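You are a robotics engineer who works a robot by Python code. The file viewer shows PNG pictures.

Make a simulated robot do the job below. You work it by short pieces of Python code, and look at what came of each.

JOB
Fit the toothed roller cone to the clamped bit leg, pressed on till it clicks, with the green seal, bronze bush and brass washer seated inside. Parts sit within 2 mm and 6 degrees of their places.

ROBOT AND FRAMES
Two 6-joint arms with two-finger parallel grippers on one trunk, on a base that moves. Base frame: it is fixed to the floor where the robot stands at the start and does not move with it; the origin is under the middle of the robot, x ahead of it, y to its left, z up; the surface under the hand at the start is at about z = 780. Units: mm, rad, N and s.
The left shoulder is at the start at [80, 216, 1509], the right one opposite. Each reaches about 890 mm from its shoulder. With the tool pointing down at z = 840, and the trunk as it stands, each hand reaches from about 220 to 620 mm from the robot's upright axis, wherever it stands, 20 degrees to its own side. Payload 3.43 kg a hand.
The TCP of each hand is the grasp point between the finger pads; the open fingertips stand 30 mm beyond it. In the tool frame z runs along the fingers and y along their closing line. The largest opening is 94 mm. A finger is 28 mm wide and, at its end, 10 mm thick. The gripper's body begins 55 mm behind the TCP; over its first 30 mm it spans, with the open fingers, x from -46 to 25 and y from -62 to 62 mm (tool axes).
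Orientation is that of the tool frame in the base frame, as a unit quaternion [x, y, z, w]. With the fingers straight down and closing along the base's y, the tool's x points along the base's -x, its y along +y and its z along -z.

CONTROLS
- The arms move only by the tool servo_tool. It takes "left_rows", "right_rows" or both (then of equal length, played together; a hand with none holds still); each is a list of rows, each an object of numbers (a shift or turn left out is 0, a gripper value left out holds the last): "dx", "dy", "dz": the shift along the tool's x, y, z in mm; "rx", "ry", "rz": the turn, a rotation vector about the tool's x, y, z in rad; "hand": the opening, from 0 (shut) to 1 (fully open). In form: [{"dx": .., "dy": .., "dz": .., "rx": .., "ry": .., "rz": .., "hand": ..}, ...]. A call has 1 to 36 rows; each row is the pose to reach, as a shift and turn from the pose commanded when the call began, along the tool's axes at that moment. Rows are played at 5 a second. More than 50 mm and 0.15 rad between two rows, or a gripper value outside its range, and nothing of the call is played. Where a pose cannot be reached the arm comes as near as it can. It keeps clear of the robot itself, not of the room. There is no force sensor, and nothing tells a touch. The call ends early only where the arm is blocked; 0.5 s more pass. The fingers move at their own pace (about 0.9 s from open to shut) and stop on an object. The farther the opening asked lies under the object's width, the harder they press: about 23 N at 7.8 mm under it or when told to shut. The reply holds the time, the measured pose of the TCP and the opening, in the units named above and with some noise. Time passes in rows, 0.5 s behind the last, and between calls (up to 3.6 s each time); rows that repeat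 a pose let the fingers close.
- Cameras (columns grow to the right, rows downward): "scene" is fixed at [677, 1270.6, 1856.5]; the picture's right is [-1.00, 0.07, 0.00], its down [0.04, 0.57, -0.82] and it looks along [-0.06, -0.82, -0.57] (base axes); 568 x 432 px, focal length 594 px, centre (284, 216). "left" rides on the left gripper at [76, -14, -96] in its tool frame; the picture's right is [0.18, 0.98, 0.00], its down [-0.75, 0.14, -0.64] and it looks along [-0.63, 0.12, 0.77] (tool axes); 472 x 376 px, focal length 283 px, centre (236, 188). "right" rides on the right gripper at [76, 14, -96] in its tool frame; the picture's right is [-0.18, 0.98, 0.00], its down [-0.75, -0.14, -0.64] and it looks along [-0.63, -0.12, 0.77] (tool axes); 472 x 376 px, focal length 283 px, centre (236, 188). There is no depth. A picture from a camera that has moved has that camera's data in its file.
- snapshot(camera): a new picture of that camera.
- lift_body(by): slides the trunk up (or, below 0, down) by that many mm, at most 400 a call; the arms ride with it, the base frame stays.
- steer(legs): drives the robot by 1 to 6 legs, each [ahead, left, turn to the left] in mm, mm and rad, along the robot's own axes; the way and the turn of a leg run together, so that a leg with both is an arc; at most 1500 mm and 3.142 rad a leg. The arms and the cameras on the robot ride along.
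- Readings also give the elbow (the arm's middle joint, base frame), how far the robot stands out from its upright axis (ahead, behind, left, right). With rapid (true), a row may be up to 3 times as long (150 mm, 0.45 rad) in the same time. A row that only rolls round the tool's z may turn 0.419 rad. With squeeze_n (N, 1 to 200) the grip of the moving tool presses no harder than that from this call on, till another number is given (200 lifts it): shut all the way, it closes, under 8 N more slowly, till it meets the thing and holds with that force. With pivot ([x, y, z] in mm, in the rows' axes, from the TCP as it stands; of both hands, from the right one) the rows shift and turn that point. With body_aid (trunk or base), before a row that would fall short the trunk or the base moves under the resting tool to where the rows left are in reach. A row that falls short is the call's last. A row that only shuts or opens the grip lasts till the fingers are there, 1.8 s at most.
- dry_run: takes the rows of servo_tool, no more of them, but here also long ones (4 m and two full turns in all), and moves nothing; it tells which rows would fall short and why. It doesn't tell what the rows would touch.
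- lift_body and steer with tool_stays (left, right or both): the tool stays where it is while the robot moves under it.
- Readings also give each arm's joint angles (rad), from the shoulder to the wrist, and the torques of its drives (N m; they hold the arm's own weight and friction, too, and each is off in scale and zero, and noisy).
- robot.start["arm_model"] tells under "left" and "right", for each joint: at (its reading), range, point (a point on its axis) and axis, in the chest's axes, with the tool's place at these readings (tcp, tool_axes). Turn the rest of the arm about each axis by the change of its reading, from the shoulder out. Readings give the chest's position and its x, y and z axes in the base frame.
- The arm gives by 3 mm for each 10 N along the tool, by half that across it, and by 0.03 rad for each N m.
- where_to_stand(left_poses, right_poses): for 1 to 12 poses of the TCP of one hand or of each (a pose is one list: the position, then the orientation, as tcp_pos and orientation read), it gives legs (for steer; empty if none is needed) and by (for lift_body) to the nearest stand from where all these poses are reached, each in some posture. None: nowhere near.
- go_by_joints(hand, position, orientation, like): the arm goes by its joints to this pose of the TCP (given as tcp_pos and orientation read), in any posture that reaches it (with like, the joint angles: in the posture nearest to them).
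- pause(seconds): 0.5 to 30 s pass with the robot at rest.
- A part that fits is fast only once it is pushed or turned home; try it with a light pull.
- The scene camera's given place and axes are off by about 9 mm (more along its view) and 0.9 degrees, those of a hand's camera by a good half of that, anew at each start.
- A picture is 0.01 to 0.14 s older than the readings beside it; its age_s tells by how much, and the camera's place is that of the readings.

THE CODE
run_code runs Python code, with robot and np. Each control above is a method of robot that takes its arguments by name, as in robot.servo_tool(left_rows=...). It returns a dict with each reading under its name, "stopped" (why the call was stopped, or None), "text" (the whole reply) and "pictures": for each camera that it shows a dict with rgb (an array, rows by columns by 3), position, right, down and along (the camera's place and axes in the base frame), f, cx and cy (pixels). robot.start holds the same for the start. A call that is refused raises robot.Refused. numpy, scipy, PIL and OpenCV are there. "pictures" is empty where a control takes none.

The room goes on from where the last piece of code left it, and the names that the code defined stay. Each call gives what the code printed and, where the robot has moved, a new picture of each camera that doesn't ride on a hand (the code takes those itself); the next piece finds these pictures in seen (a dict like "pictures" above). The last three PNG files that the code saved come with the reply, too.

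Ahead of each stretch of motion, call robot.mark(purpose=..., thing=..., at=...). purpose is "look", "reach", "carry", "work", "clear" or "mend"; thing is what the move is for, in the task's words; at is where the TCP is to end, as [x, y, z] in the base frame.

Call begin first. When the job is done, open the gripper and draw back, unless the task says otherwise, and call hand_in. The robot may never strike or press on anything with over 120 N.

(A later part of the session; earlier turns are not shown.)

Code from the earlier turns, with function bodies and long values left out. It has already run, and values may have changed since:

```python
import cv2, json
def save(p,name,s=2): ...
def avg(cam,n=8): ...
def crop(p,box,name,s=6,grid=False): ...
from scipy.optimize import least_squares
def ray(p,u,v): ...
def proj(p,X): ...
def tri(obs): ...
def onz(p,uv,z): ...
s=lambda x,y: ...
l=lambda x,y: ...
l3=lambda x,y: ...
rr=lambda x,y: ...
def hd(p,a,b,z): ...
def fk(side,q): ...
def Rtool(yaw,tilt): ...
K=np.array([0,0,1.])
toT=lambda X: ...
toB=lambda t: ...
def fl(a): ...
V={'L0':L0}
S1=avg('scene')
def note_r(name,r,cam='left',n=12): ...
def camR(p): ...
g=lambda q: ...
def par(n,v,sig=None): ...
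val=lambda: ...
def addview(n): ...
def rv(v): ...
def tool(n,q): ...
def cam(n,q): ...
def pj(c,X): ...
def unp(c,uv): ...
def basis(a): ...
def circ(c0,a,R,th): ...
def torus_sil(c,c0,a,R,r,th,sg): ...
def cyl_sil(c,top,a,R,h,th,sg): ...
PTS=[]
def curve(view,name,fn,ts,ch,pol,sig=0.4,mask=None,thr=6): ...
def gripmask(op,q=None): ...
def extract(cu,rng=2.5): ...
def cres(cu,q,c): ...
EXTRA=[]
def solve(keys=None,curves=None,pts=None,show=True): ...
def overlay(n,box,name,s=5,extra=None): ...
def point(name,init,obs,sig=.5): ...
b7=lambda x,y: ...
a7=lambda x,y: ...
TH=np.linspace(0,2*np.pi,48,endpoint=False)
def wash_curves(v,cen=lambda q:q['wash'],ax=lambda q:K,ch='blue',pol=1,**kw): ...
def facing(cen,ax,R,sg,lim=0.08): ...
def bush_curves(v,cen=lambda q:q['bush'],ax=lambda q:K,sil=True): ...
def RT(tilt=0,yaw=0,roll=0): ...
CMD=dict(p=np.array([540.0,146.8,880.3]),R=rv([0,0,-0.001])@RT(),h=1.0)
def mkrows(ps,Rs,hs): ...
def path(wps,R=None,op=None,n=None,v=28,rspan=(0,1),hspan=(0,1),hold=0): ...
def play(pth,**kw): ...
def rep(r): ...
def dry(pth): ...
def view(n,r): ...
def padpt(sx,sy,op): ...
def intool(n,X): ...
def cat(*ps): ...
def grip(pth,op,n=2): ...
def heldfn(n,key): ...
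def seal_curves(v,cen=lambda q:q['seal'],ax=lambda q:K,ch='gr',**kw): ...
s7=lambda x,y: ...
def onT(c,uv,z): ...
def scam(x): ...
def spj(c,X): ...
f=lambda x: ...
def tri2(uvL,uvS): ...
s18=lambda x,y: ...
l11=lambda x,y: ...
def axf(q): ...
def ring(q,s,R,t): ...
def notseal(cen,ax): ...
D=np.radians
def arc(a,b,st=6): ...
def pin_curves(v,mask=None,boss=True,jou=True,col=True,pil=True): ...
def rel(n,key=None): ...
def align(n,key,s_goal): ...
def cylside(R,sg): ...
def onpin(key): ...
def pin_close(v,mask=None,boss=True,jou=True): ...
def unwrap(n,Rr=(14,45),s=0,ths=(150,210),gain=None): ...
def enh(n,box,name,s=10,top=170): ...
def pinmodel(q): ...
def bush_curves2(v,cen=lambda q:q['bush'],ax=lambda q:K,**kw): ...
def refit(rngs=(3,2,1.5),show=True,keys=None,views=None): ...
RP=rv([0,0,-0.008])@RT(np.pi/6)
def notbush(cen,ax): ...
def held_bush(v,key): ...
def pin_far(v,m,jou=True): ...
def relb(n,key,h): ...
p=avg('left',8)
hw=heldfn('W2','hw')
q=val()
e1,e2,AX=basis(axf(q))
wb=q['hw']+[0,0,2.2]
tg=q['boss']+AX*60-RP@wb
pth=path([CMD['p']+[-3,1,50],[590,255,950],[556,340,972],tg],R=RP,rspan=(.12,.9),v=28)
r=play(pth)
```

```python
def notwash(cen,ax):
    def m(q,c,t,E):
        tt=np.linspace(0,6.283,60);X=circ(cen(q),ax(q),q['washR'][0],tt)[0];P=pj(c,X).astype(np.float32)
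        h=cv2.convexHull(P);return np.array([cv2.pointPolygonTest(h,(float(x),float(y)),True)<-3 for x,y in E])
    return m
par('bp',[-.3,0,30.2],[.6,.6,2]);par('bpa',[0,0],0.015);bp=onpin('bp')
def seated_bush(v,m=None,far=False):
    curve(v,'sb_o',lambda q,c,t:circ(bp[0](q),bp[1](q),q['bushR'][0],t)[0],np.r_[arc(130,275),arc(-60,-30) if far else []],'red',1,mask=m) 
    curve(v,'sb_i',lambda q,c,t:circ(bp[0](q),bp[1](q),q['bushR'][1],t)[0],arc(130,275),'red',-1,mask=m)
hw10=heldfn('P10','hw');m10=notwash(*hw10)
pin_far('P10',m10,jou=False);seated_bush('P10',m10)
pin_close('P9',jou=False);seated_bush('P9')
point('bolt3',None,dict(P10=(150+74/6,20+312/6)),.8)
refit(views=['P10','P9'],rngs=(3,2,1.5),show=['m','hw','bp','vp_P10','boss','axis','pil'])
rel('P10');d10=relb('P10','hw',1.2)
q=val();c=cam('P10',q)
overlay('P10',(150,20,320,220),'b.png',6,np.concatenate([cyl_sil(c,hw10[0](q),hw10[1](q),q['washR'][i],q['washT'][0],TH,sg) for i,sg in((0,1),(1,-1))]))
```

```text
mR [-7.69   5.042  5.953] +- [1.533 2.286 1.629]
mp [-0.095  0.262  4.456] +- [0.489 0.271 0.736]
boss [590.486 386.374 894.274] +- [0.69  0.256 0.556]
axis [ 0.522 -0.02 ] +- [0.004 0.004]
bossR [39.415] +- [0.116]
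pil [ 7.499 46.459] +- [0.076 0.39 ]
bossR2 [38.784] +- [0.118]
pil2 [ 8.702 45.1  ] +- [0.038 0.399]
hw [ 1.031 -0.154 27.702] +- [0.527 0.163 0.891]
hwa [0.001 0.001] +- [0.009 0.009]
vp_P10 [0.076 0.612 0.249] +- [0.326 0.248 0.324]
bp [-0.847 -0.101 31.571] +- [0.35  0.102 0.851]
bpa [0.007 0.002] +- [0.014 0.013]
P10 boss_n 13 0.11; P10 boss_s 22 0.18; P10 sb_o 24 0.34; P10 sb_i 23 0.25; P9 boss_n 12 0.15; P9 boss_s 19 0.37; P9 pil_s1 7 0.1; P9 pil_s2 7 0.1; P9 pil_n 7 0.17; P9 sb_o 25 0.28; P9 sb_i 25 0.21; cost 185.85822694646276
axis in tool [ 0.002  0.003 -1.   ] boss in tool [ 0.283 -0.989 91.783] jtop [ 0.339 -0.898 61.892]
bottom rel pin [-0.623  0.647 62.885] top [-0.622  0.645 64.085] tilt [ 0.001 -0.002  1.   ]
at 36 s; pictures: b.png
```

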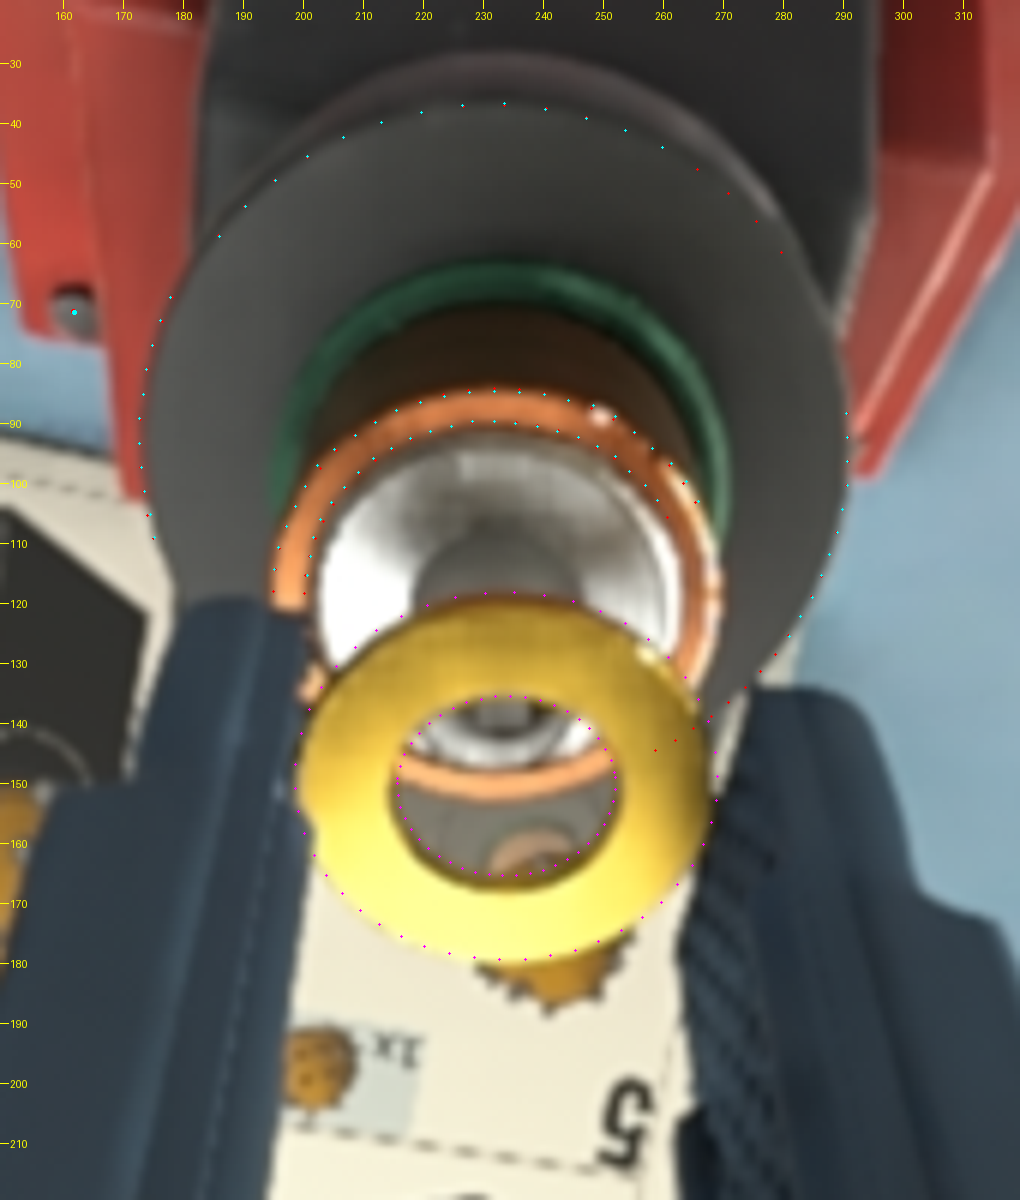

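```python
e1,e2,AX=basis(axf(val()))
r=play(path([CMD['p']-AX*12.2+e1*0.4-e2*0.1],n=3))
view('P11',r)
hw11=heldfn('P11','hw');m11=notwash(*hw11)
pin_far('P11',m11,jou=False);seated_bush('P11',m11)
refit(views=['P11'],rngs=(3,2,1.5),show=['hw','bp','vp_P11'])
rel('P11');d11=relb('P11','hw',1.2)
overlay('P11',(150,20,320,220),'b.png',6,pinmodel(val()))
```

```text
t 36.9 stopped None cmd [553.237 387.056 962.222] meas [553.564 387.073 962.8  ] err(tool) [-0.571  0.019 -0.337] rot err [0.002 0.002 0.004] open 33.8 chest z 1387.8
   q [0.436, 0.192, 0.0, 1.817, 0.218, -1.532, -0.403] tau [0.07, 12.59, -0.25, 7.91, 0.24, 0.66, -0.09]
hw [ 1.022 -0.153 27.714] +- [0.526 0.163 0.889]
hwa [0.001 0.001] +- [0.009 0.009]
bp [-0.977 -0.109 31.848] +- [0.337 0.097 0.826]
bpa [0.012 0.001] +- [0.014 0.013]
vp_P11 [-0.335 -0.171  0.22 ] +- [0.305 0.233 0.292]
P11 boss_n 12 0.25; P11 boss_s 20 0.16; P11 sb_o 21 0.37; P11 sb_i 16 0.61; cost 195.11001710612732
axis in tool [ 0.001  0.002 -1.   ] boss in tool [ 1.771  0.396 78.423] jtop [ 1.791  0.457 48.499]
bottom rel pin [ 0.776 -0.659 49.508] top [ 0.776 -0.66  50.708] tilt [ 0.    -0.001  1.   ]
at 37 s; pictures: scene, b.png
```

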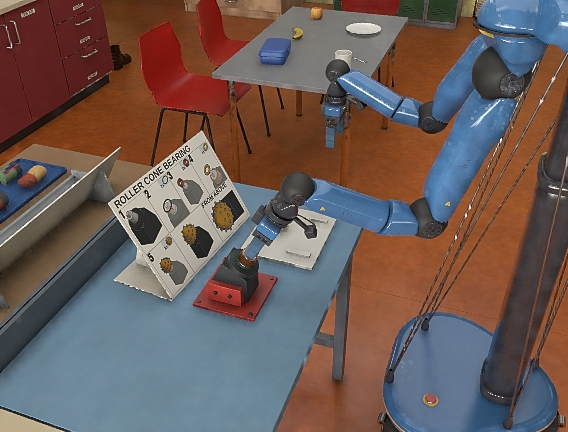

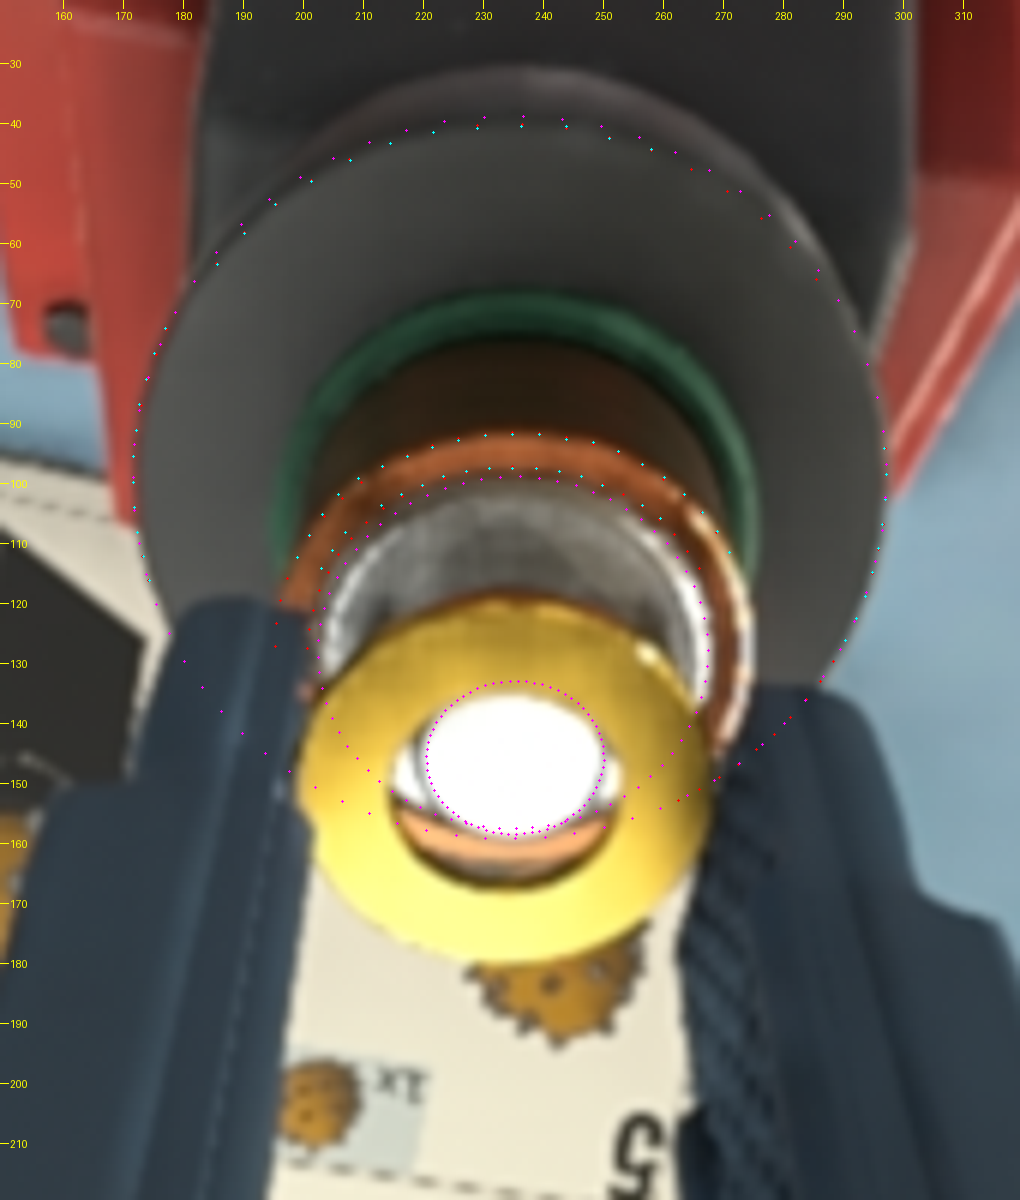

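```python
p0=CMD['p']-e1*0.8+e2*0.5
ps=[p0-AX*s for s in (.7,2,4,6.5)]
r=play((ps,[CMD['R']]*4,[CMD['h']]*4))
view('P12',r);crop(V['P12'],(170,70,300,200),'a.png',8,True)
```

```text
t 38.4 stopped None cmd [555.79  387.491 956.186] meas [555.828 386.654 956.3  ] err(tool) [-0.096 -0.836 -0.077] rot err [0.002 0.002 0.004] open 33.8 chest z 1387.8
   q [0.433, 0.194, 0.0, 1.794, 0.215, -1.51, -0.403] tau [-0.4, 11.71, -0.45, 7.69, 0.49, 0.42, -0.09]
at 38 s; pictures: scene, a.png
```

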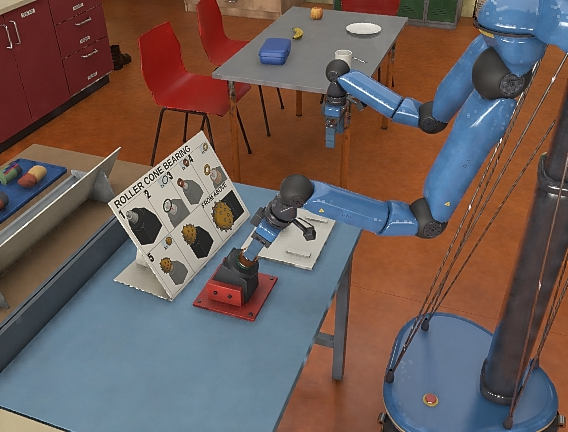

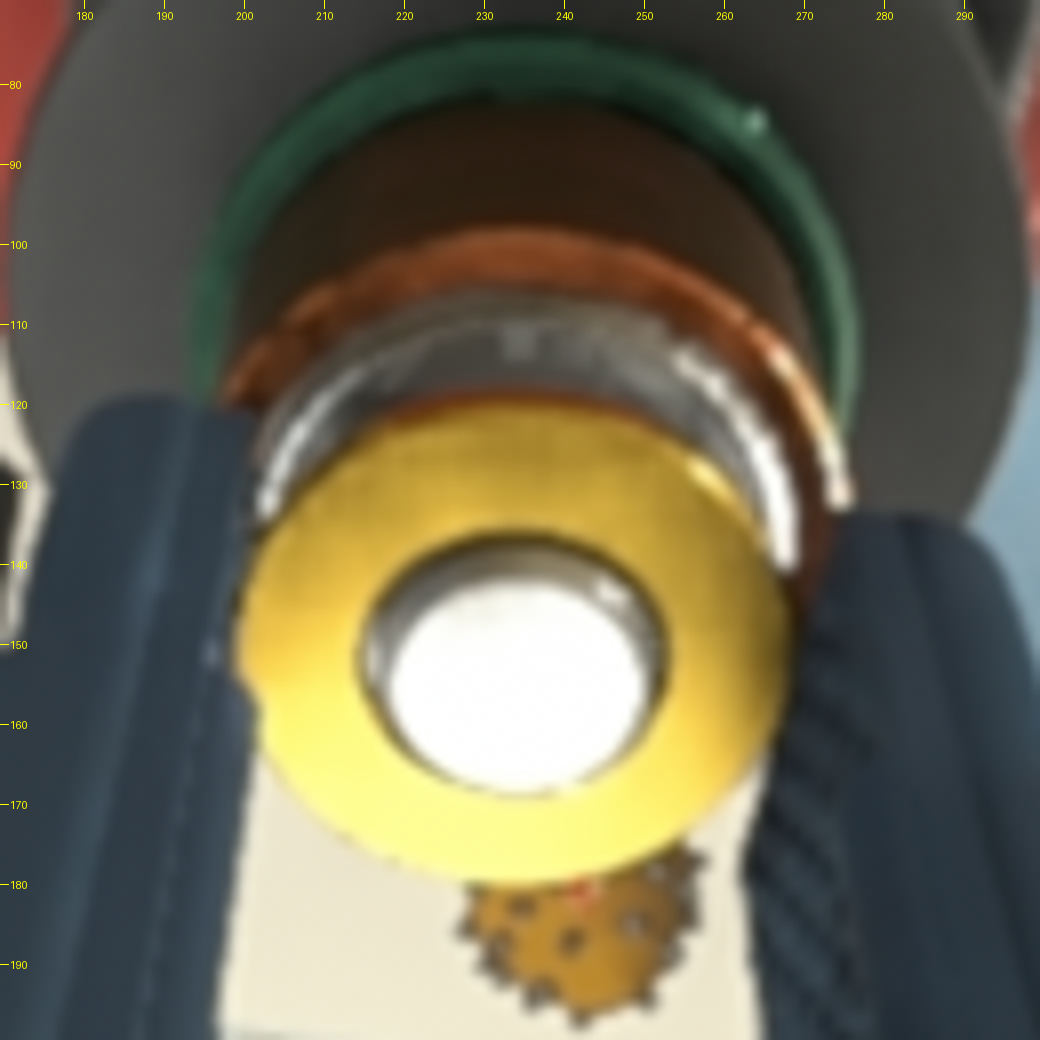

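```python
pp=p0-AX*18.0
r=play(path([pp],n=3))
view('P13',r)
tg=pp+AX*22
robot.mark(purpose='clear',thing='brass washer',at=fl(toB(tg)))
pa=([pp+AX*.5,pp+AX*1.2,pp+AX*1.8],[CMD['R']]*3,[45/94]*3)
CMDs=dict(CMD);CMD.update(p=pa[0][-1],h=45/94);p1=path([tg],n=3,op=58);CMD.update(CMDs)
r=play(cat(pa,p1))
view('P14',r);crop(V['P13'],(160,60,310,220),'a.png',7,True);crop(V['P14'],(150,20,320,220),'b.png',6,True)
```

```text
t 39.4 stopped None cmd [561.527 387.374 946.22 ] meas [560.722 386.963 948.2  ] err(tool) [-0.296 -0.418 -2.116] rot err [0.    0.002 0.005] open 33.8 chest z 1388.2
   q [0.429, 0.201, 0.0, 1.754, 0.215, -1.477, -0.407] tau [0.3, 12.33, -0.5, 6.56, 0.39, 0.57, -0.1]
t 41.4 stopped None cmd [550.551 387.597 965.285] meas [548.831 386.399 964.4  ] err(tool) [ 1.923 -1.212 -0.088] rot err [0.    0.002 0.005] open 57.7 chest z 1388.4
   q [0.44, 0.183, 0.0, 1.836, 0.216, -1.541, -0.403] tau [0.27, 12.78, -0.41, 7.23, 0.3, 0.55, -0.1]
at 41 s; pictures: scene, a.png, b.png
```

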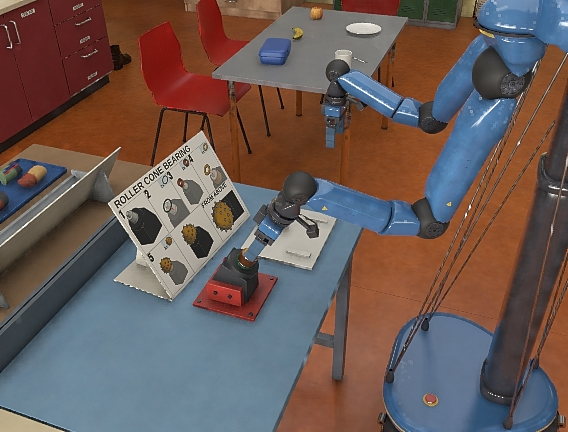

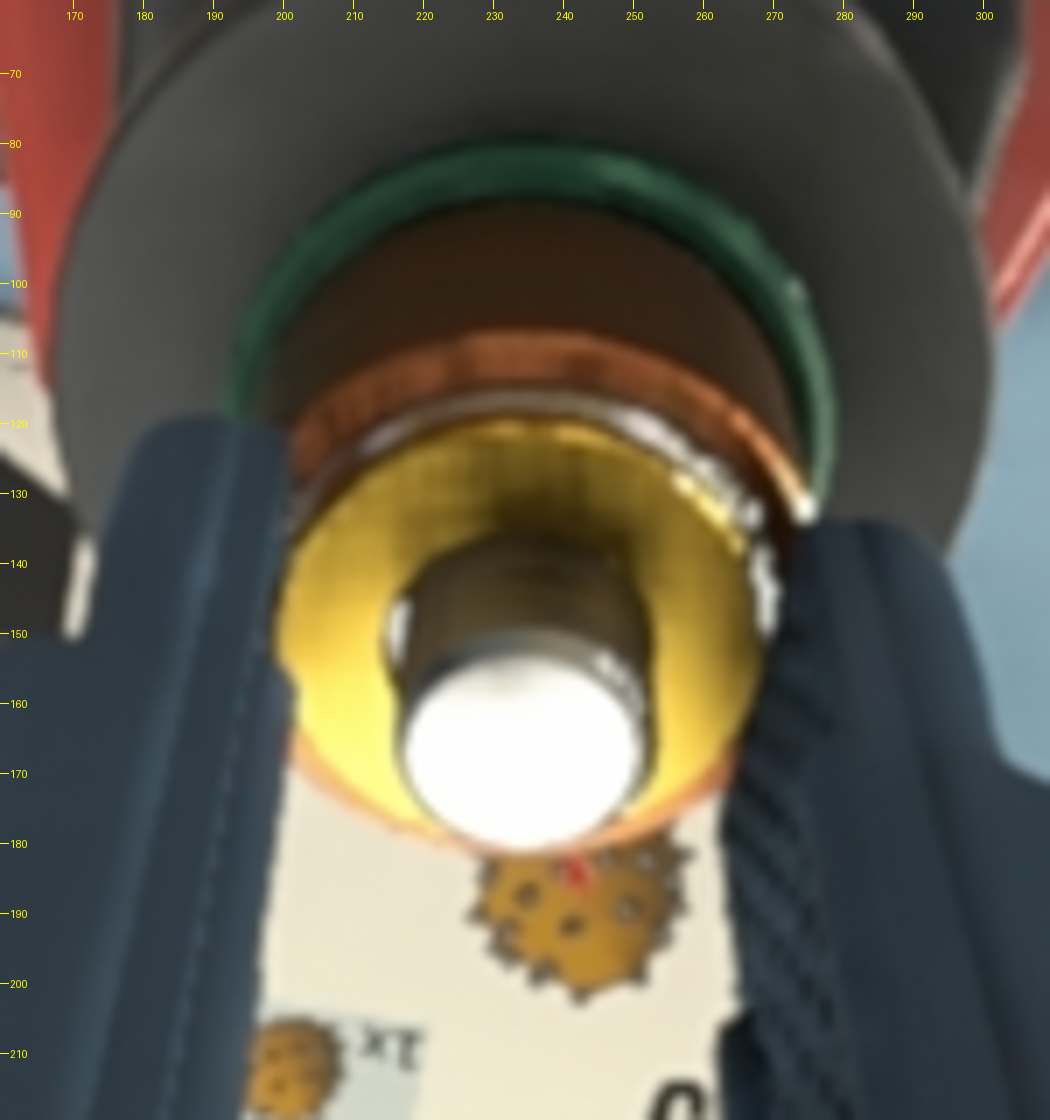

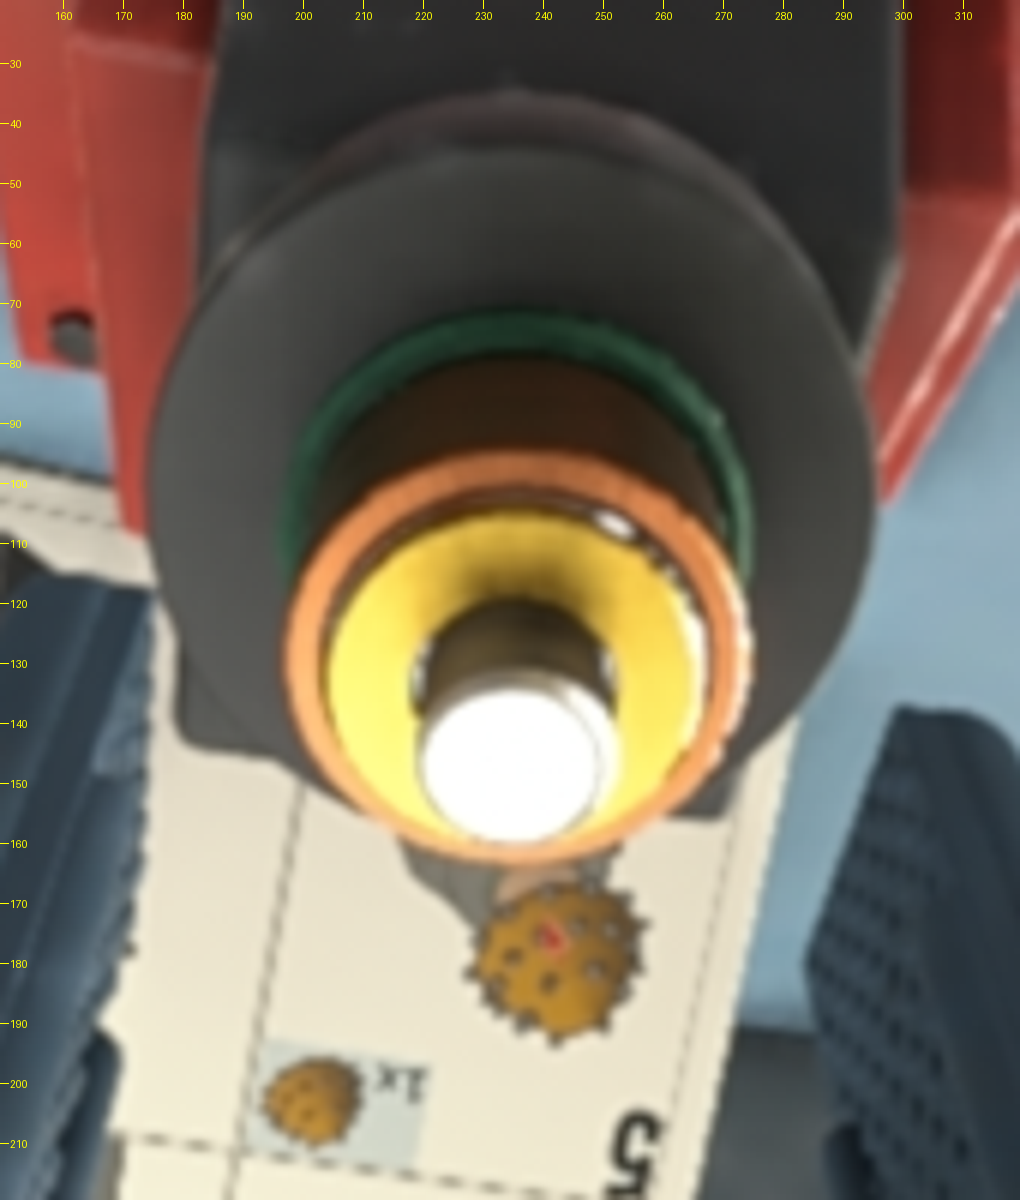

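```python
par('wp',[-.3,0,33.3],[.6,.6,2]);par('wpa',[0,0],0.05);wp=onpin('wp')
pin_far('P14',None,jou=False);seated_bush('P14')
curve('P14','sw_o',lambda q,c,t:circ(wp[0](q),wp[1](q),q['washR'][0]-.45,t)[0],arc(170,330),'green',1)
curve('P14','pil_n',lambda q,c,t:ring(q,q['pil2'][1],q['pil2'][0],t),arc(140,200,10),'grey',1)
refit(views=['P14'],rngs=(3,2,1.5),show=['wp','bp','vp_P14','jou2'])
crop(V['L1'],(125,80,225,180),'a.png',11,True)
crop(V['W1'],(0,0,130,220),'b.png',5,True)
crop(V['B1'],(170,190,310,280),'c.png',8,True)
```

```text
jou2 [16.539 31.333] +- [0.177 0.46 ]
bp [-0.885 -0.04  31.742] +- [0.325 0.092 0.805]
bpa [ 0.012 -0.   ] +- [0.014 0.012]
vp_P14 [-0.425 -0.183  0.094] +- [0.298 0.221 0.271]
wp [-0.284 -0.297 33.751] +- [0.506 0.161 1.085]
wpa [-0.01   0.003] +- [0.025 0.036]
P14 boss_n 12 0.2; P14 boss_s 24 0.24; P14 sb_o 25 0.29; P14 sb_i 25 0.15; P14 sw_o 27 0.13; P14 pil_n 6 0.2; cost 202.43194633881276
at 41 s; pictures: a.png, b.png, c.png
```

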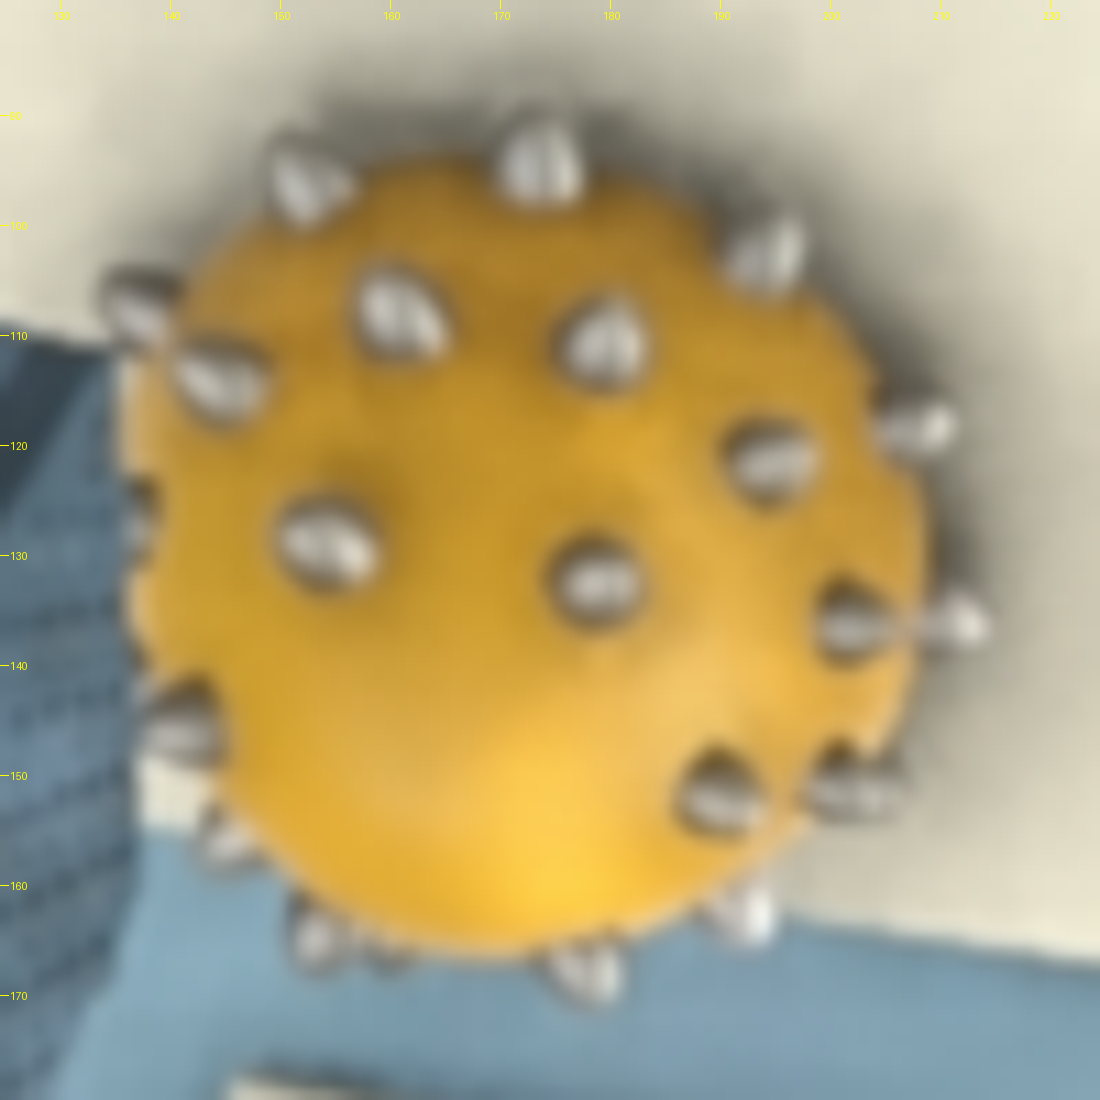

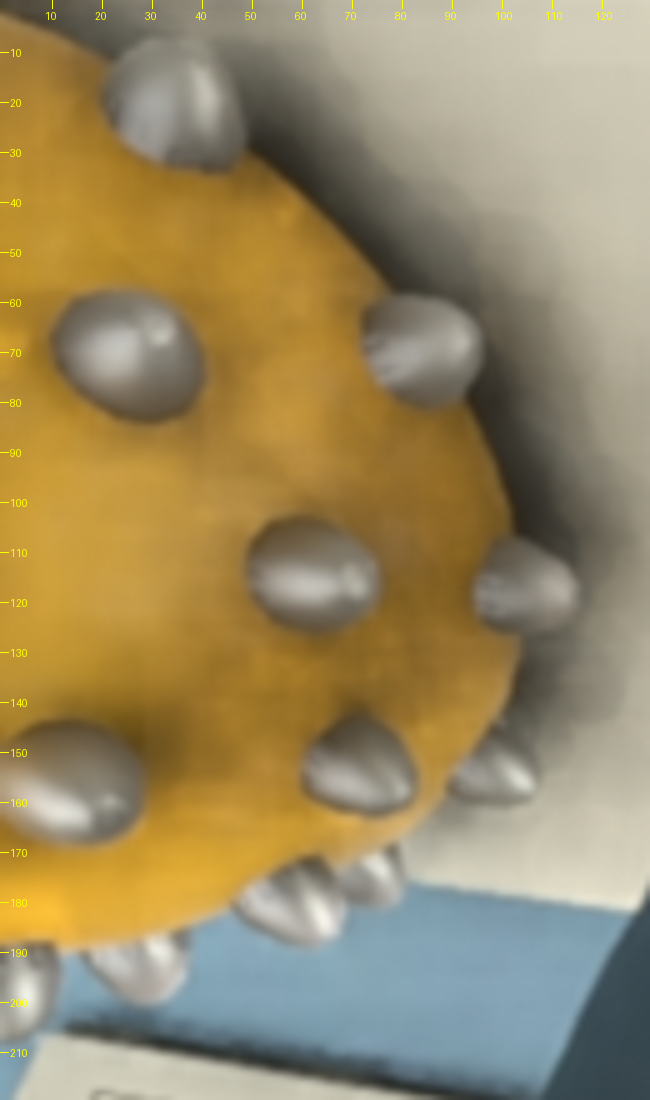

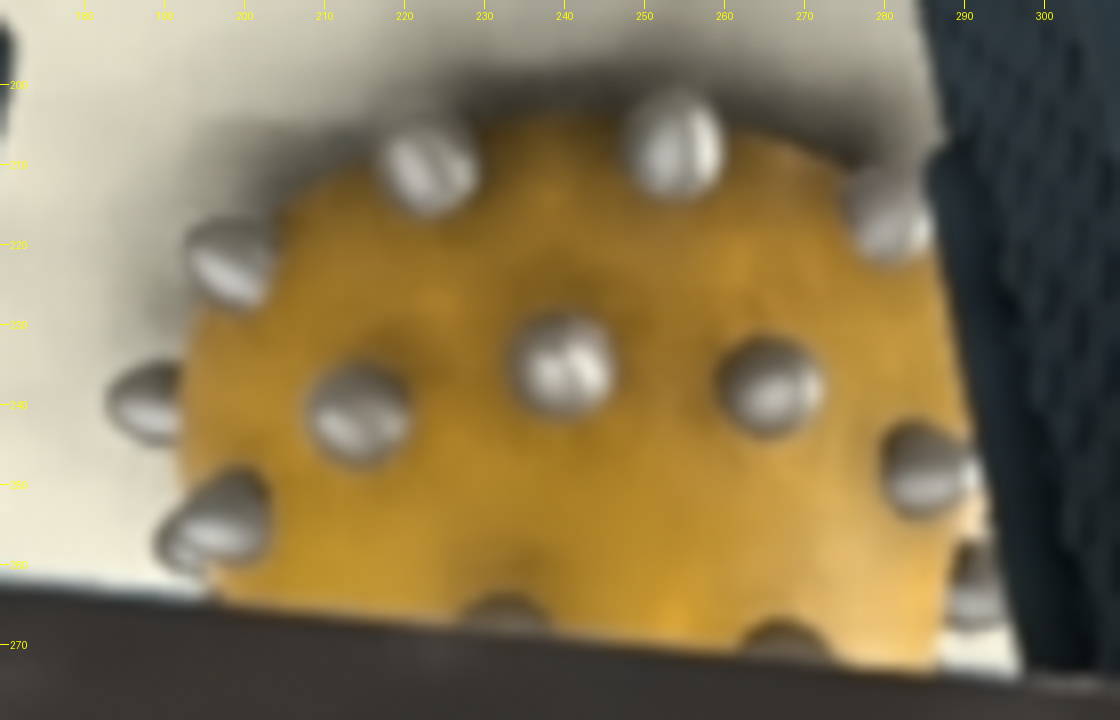

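```python
crop(V['L2'],(100,140,220,270),'a.png',8,True)
S5=avg('scene',12);crop(S5,(250,198,295,242),'b.png',20,True)
crop(V['P1'],(0,60,90,160),'c.png',9,True)
```

```text
at 41 s; pictures: a.png, b.png, c.png
```

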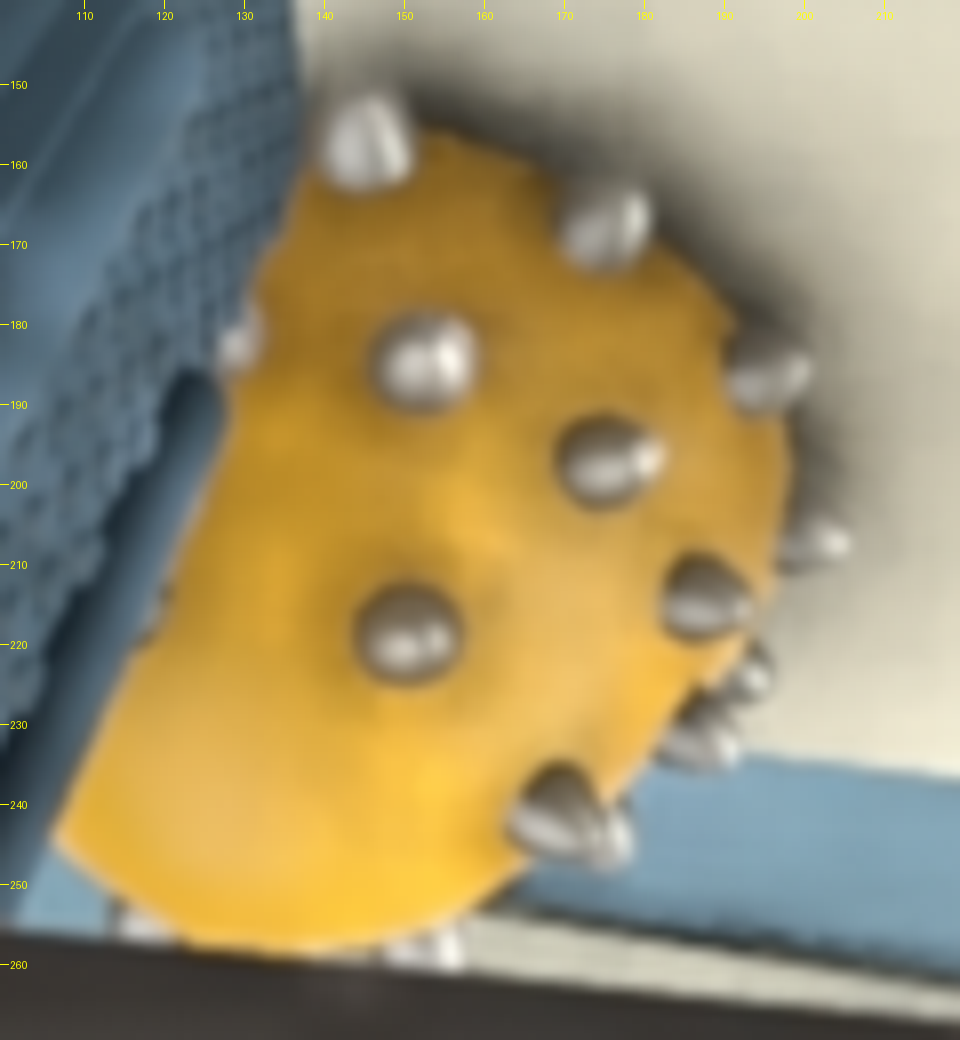

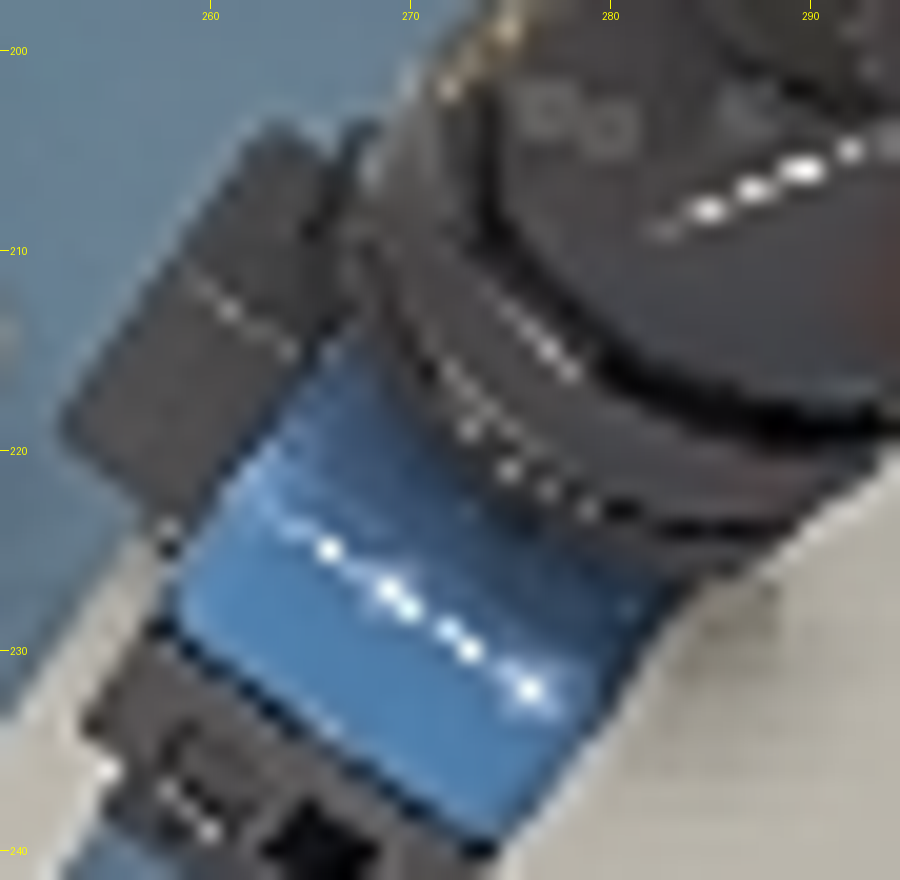

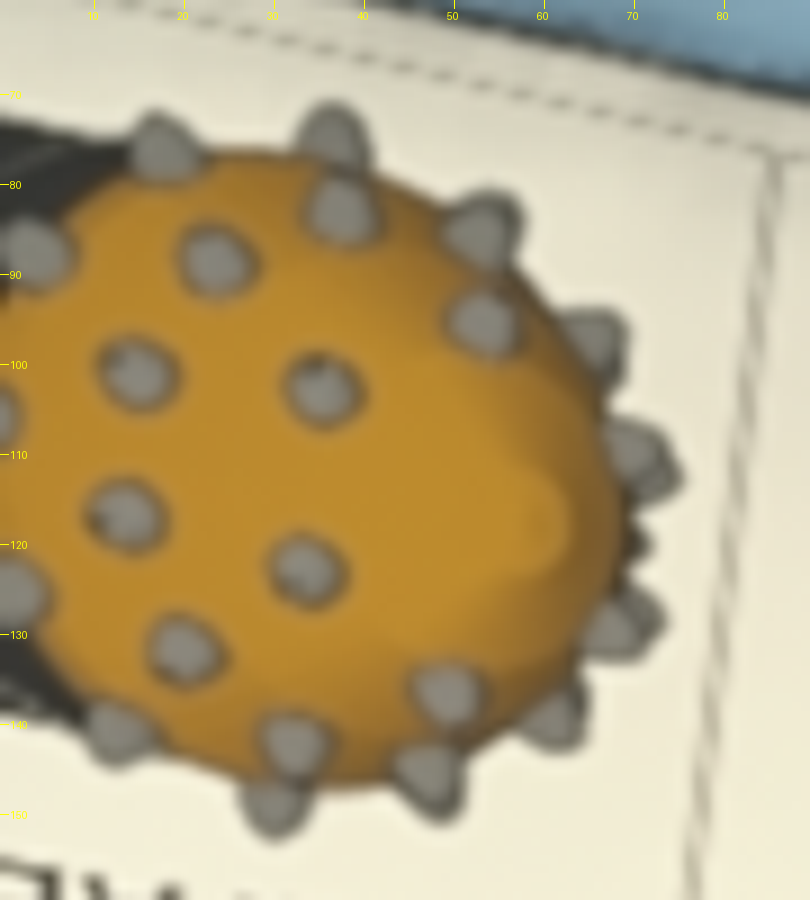

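```python
fm=dict(L1=lambda x,y:(125+x/11,80+y/11),B1=lambda x,y:(170+x/8,190+y/8),L2=lambda x,y:(100+x/8,140+y/8),W1=lambda x,y:(x/5,y/5))
TE=dict(G0=dict(L1=(136,310),B1=(230,262)),G1=dict(L1=(310,185),B1=(428,165)),G2=dict(L1=(540,165),B1=(675,148),L2=(368,145)),
G3=dict(L1=(765,255),B1=(888,215),L2=(605,225),W1=(175,105)),G4=dict(L1=(915,428),L2=(765,375),W1=(422,350)),G5=dict(L1=(950,625),L2=(815,545),W1=(525,587)),G6=dict(W1=(495,770),L2=(745,678)),
M0=dict(L1=(222,382),B1=(360,412)),M1=dict(L1=(402,313),B1=(563,365)),M2=dict(L1=(600,345),B1=(772,385),L2=(425,362)),M3=dict(L1=(770,460),B1=(927,470),L2=(608,460),W1=(128,355)),
M4=dict(L1=(852,620),L2=(703,598),W1=(312,575)),M5=dict(L1=(852,785),L2=(700,738),W1=(360,768)),M6=dict(L1=(740,910),W1=(290,902)),
T1=dict(L1=(596,582),L2=(408,635)),T2=dict(L1=(718,795),L2=(558,812),W1=(72,783)))
q=val();TX={}
for k,o in TE.items():
    s_=least_squares(lambda X:np.concatenate([pj(cam(v,q),X)-fm[v](*uv) for v,uv in o.items()]),[620,80,810.]);TX[k]=s_.x;print(k,s_.x,np.abs(s_.fun).max().round(1))
def cf(x): return np.array([np.hypot(*(X[:2]-x[:2]))-x[2+'GMT'.index(k[0])] for k,X in TX.items()])
x=least_squares(cf,[620,80,38,33,22.]).x;print(x,cf(x))
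for k,X in TX.items(): print(k,np.degrees(np.arctan2(X[1]-x[1],X[0]-x[0])).round(1),end='; ')
crop(S1,(250,198,295,242),'b.png',20,True)
```

```text
G0 [607.828  52.634 802.279] 0.3
G1 [592.52   69.068 801.992] 0.0
G2 [587.027  90.561 801.69 ] 0.1
G3 [591.337 111.947 802.366] 0.8
G4 [606.43  128.382 803.508] 0.4
G5 [626.473 135.158 805.234] 0.7
G6 [647.899 129.823 804.91 ] 0.1
M0 [604.28   65.232 821.161] 0.3
M1 [594.563  81.34  821.76 ] 0.1
M2 [594.974  99.576 821.092] 0.3
M3 [603.321 115.655 821.782] 0.2
M4 [618.827 125.275 822.069] 0.2
M5 [635.825 126.755 824.162] 0.6
M6 [653.609 116.853 822.72 ] 0.8
T1 [608.407 102.346 840.437] 0.0
T2 [628.058 115.315 841.151] 0.5
[629.527  91.043  43.461  35.909  24.135] [ 0.654 -0.422 -0.959  0.075  0.443  0.759 -0.549  0.197  0.377 -0.318  0.042 -0.044  0.354 -0.608 -0.181  0.181]
G0 -119.5; G1 -149.3; G2 -179.4; G3 151.3; G4 121.7; G5 94.0; G6 64.6; M0 -134.4; M1 -164.5; M2 166.1; M3 136.8; M4 107.4; M5 80.0; M6 47.0; T1 151.8; T2 93.5;
at 41 s; pictures: b.png
```

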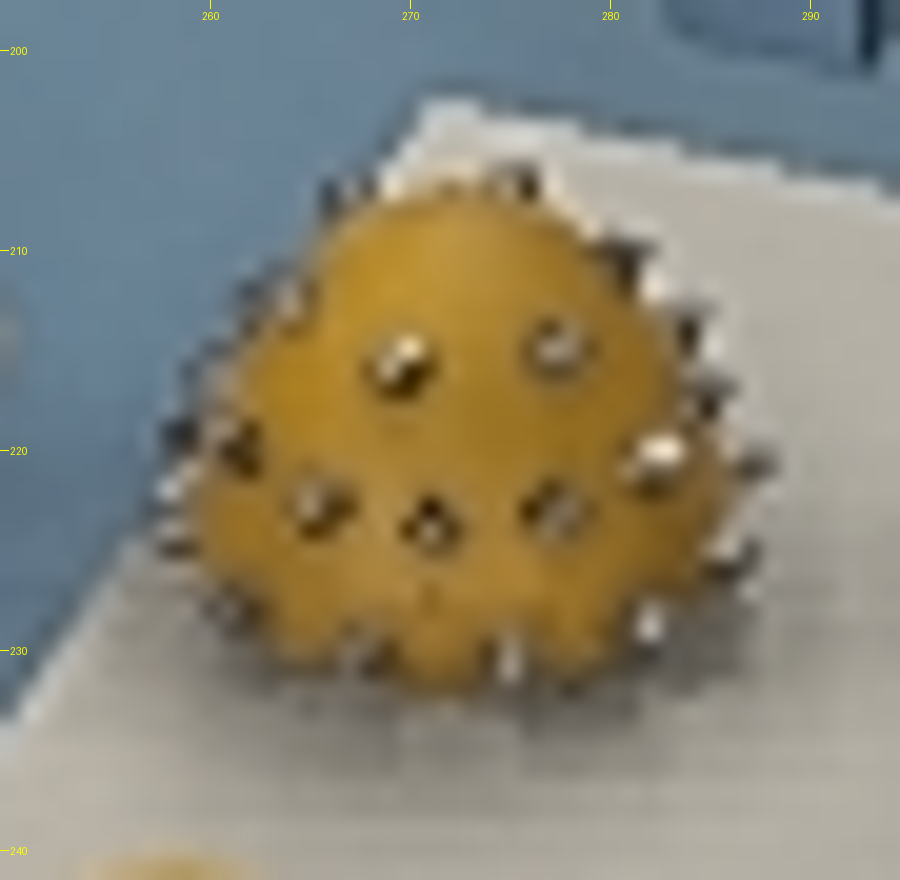

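```python
YC=D(-14.0)
RC=RT(0,YC)
tg=np.array([629.5,91.,897.])
pth=path([CMD['p']+AX*18,[575,290,975],[622,130,930],tg],R=RC,op=94,rspan=(.08,.85),hspan=(.05,.6),v=33)
dry(pth);dry(([np.array([629.5,91,821.])],[RC],[1.]))
robot.mark(purpose='reach',thing='toothed roller cone',at=fl(toB([tg[0],tg[1],823])))
r=play(pth)
view('C1',r);save(V['C1'],'a.png',3)
```

```text
every row is in reach
every row is in reach
t 44.9 stopped None cmd [629.5  91.  897. ] meas [630.694  92.467 896.6  ] err(tool) [-0.804  1.713  0.4  ] rot err [-0.    -0.    -0.001] open 93.9 chest z 1388.4
   q [-0.218, 0.632, 0.0, 1.005, 0.0, -1.634, -0.024] tau [0.4, 19.6, -0.4, 7.25, 0.01, 0.1, -0.11]
at 45 s; pictures: scene, a.png
```

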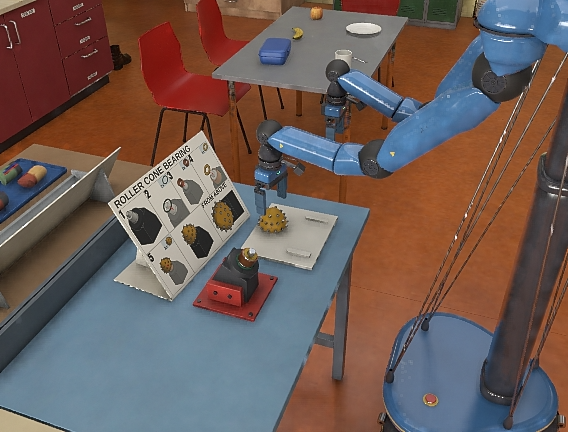

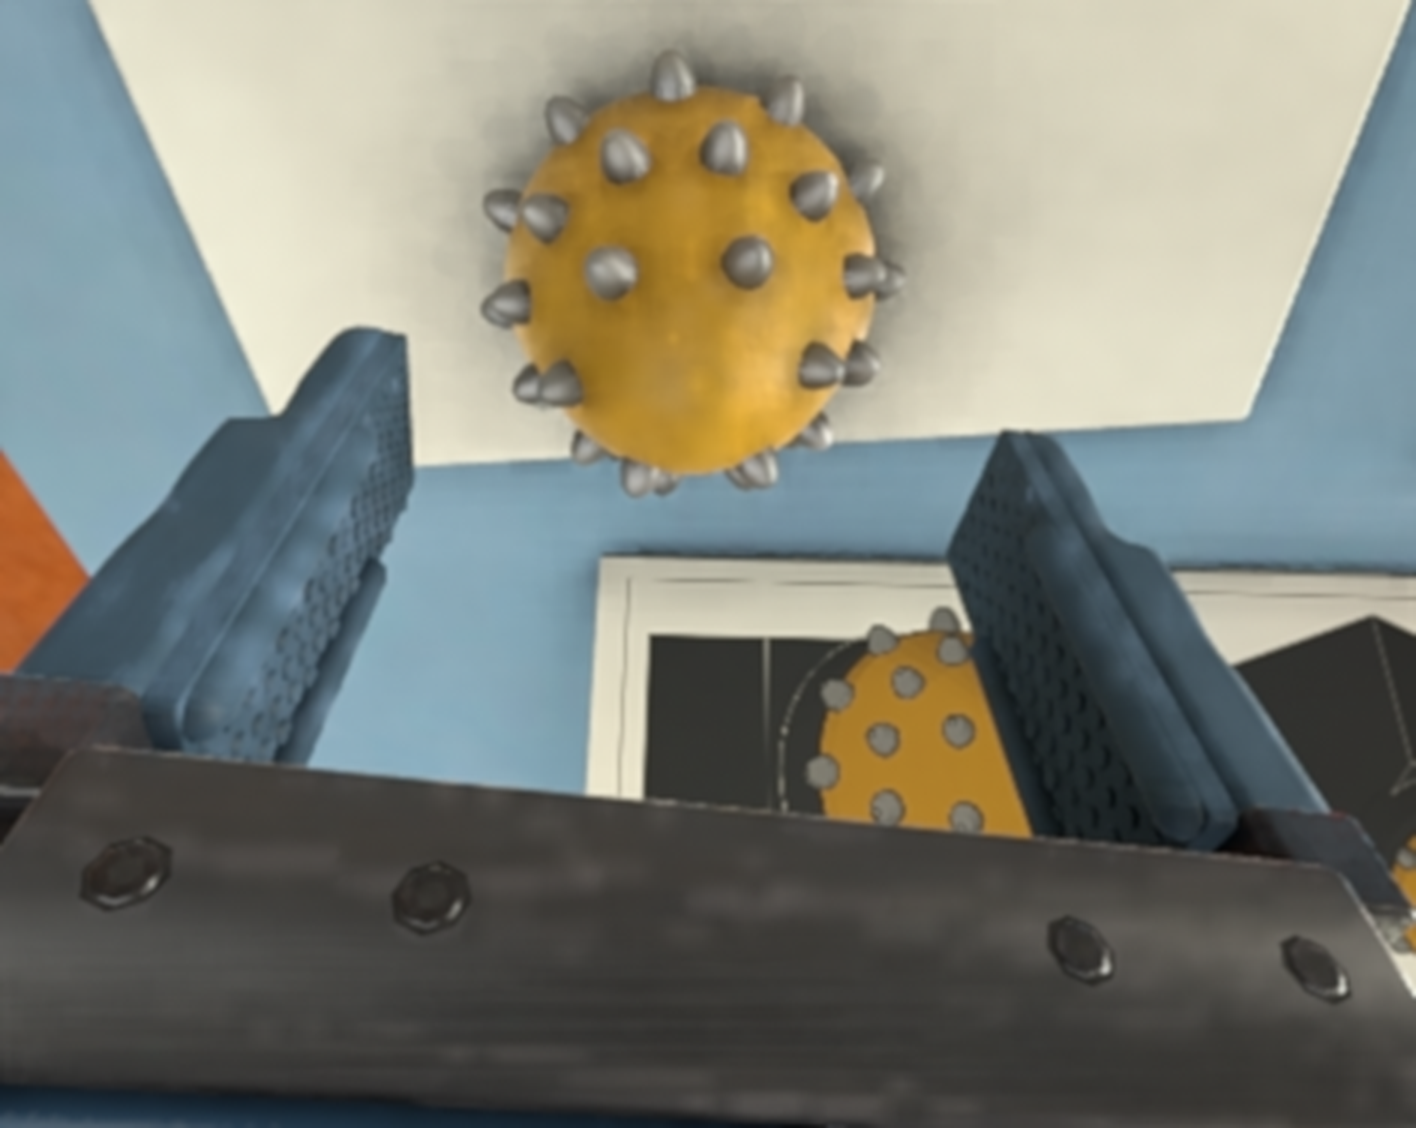

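```python
par('cone',[629.5,91.,790.],[50,50,.01]);par('spin',D(1.5))
par('row0',[40,12.,0.1],[5,5,.3]);par('row1',[34,30.5,.45],[5,5,.3]);par('row2',[22,49,.6],[5,5,.3]);par('tooth',[4.3,7.,2.],[2,3,.5])
ROWS=[(12,0),(12,15),(6,30)]
def cone_world(q): return rv([0,0,q['spin'][0]]),q['cone']
def tooth_geo(q,pose,row,k):
    Rc,c0=pose(q);R,z,el=q['row%d'%row];ph=D(ROWS[row][1]+360/ROWS[row][0]*k)
    n=np.array([np.cos(ph),np.sin(ph),0]);return c0+Rc@(R*n+z*K),Rc@(np.cos(el)*n+np.sin(el)*K)
def tooth_sil(q,c,pose,row,k,t):
    b,a=tooth_geo(q,pose,row,k);r0,h,pw=q['tooth'];v=b+a*h*.4-c[1];v/=np.linalg.norm(v)
    f1=c[0][:,0]-v*(v@c[0][:,0]);f1/=np.linalg.norm(f1);f2=np.cross(f1,v)
    m=np.outer(np.cos(t),f1)+np.outer(np.sin(t),f2);ma=m@a;mp=m-np.outer(ma,a);mn=np.linalg.norm(mp,axis=1)+1e-9
    rho=np.where(ma>1e-6,np.minimum(1,(mn*r0/(pw*h*np.maximum(ma,1e-6)))**(1/(pw-1))),1)
    return b+np.outer(h*(1-rho**pw),a)+mp/mn[:,None]*(rho*r0)[:,None]
def teeth_pts(n,pose,q=None):
    q=q or val();c=cam(n,q);o=[]
    for row in range(3):
        for k in range(ROWS[row][0]):
            b,a=tooth_geo(q,pose,row,k);v=c[1]-b
            if a@v/np.linalg.norm(v)>-.25:o.append(tooth_sil(q,c,pose,row,k,np.linspace(0,6.283,20)))
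    return np.concatenate(o)
overlay('C1',(150,5,315,175),'a.png',7,teeth_pts('C1',cone_world))
overlay('W1',(0,0,130,220),'b.png',5,teeth_pts('W1',cone_world))
overlay('B1',(170,190,310,280),'c.png',8,teeth_pts('B1',cone_world))
```

```text
at 45 s; pictures: a.png, b.png, c.png
```

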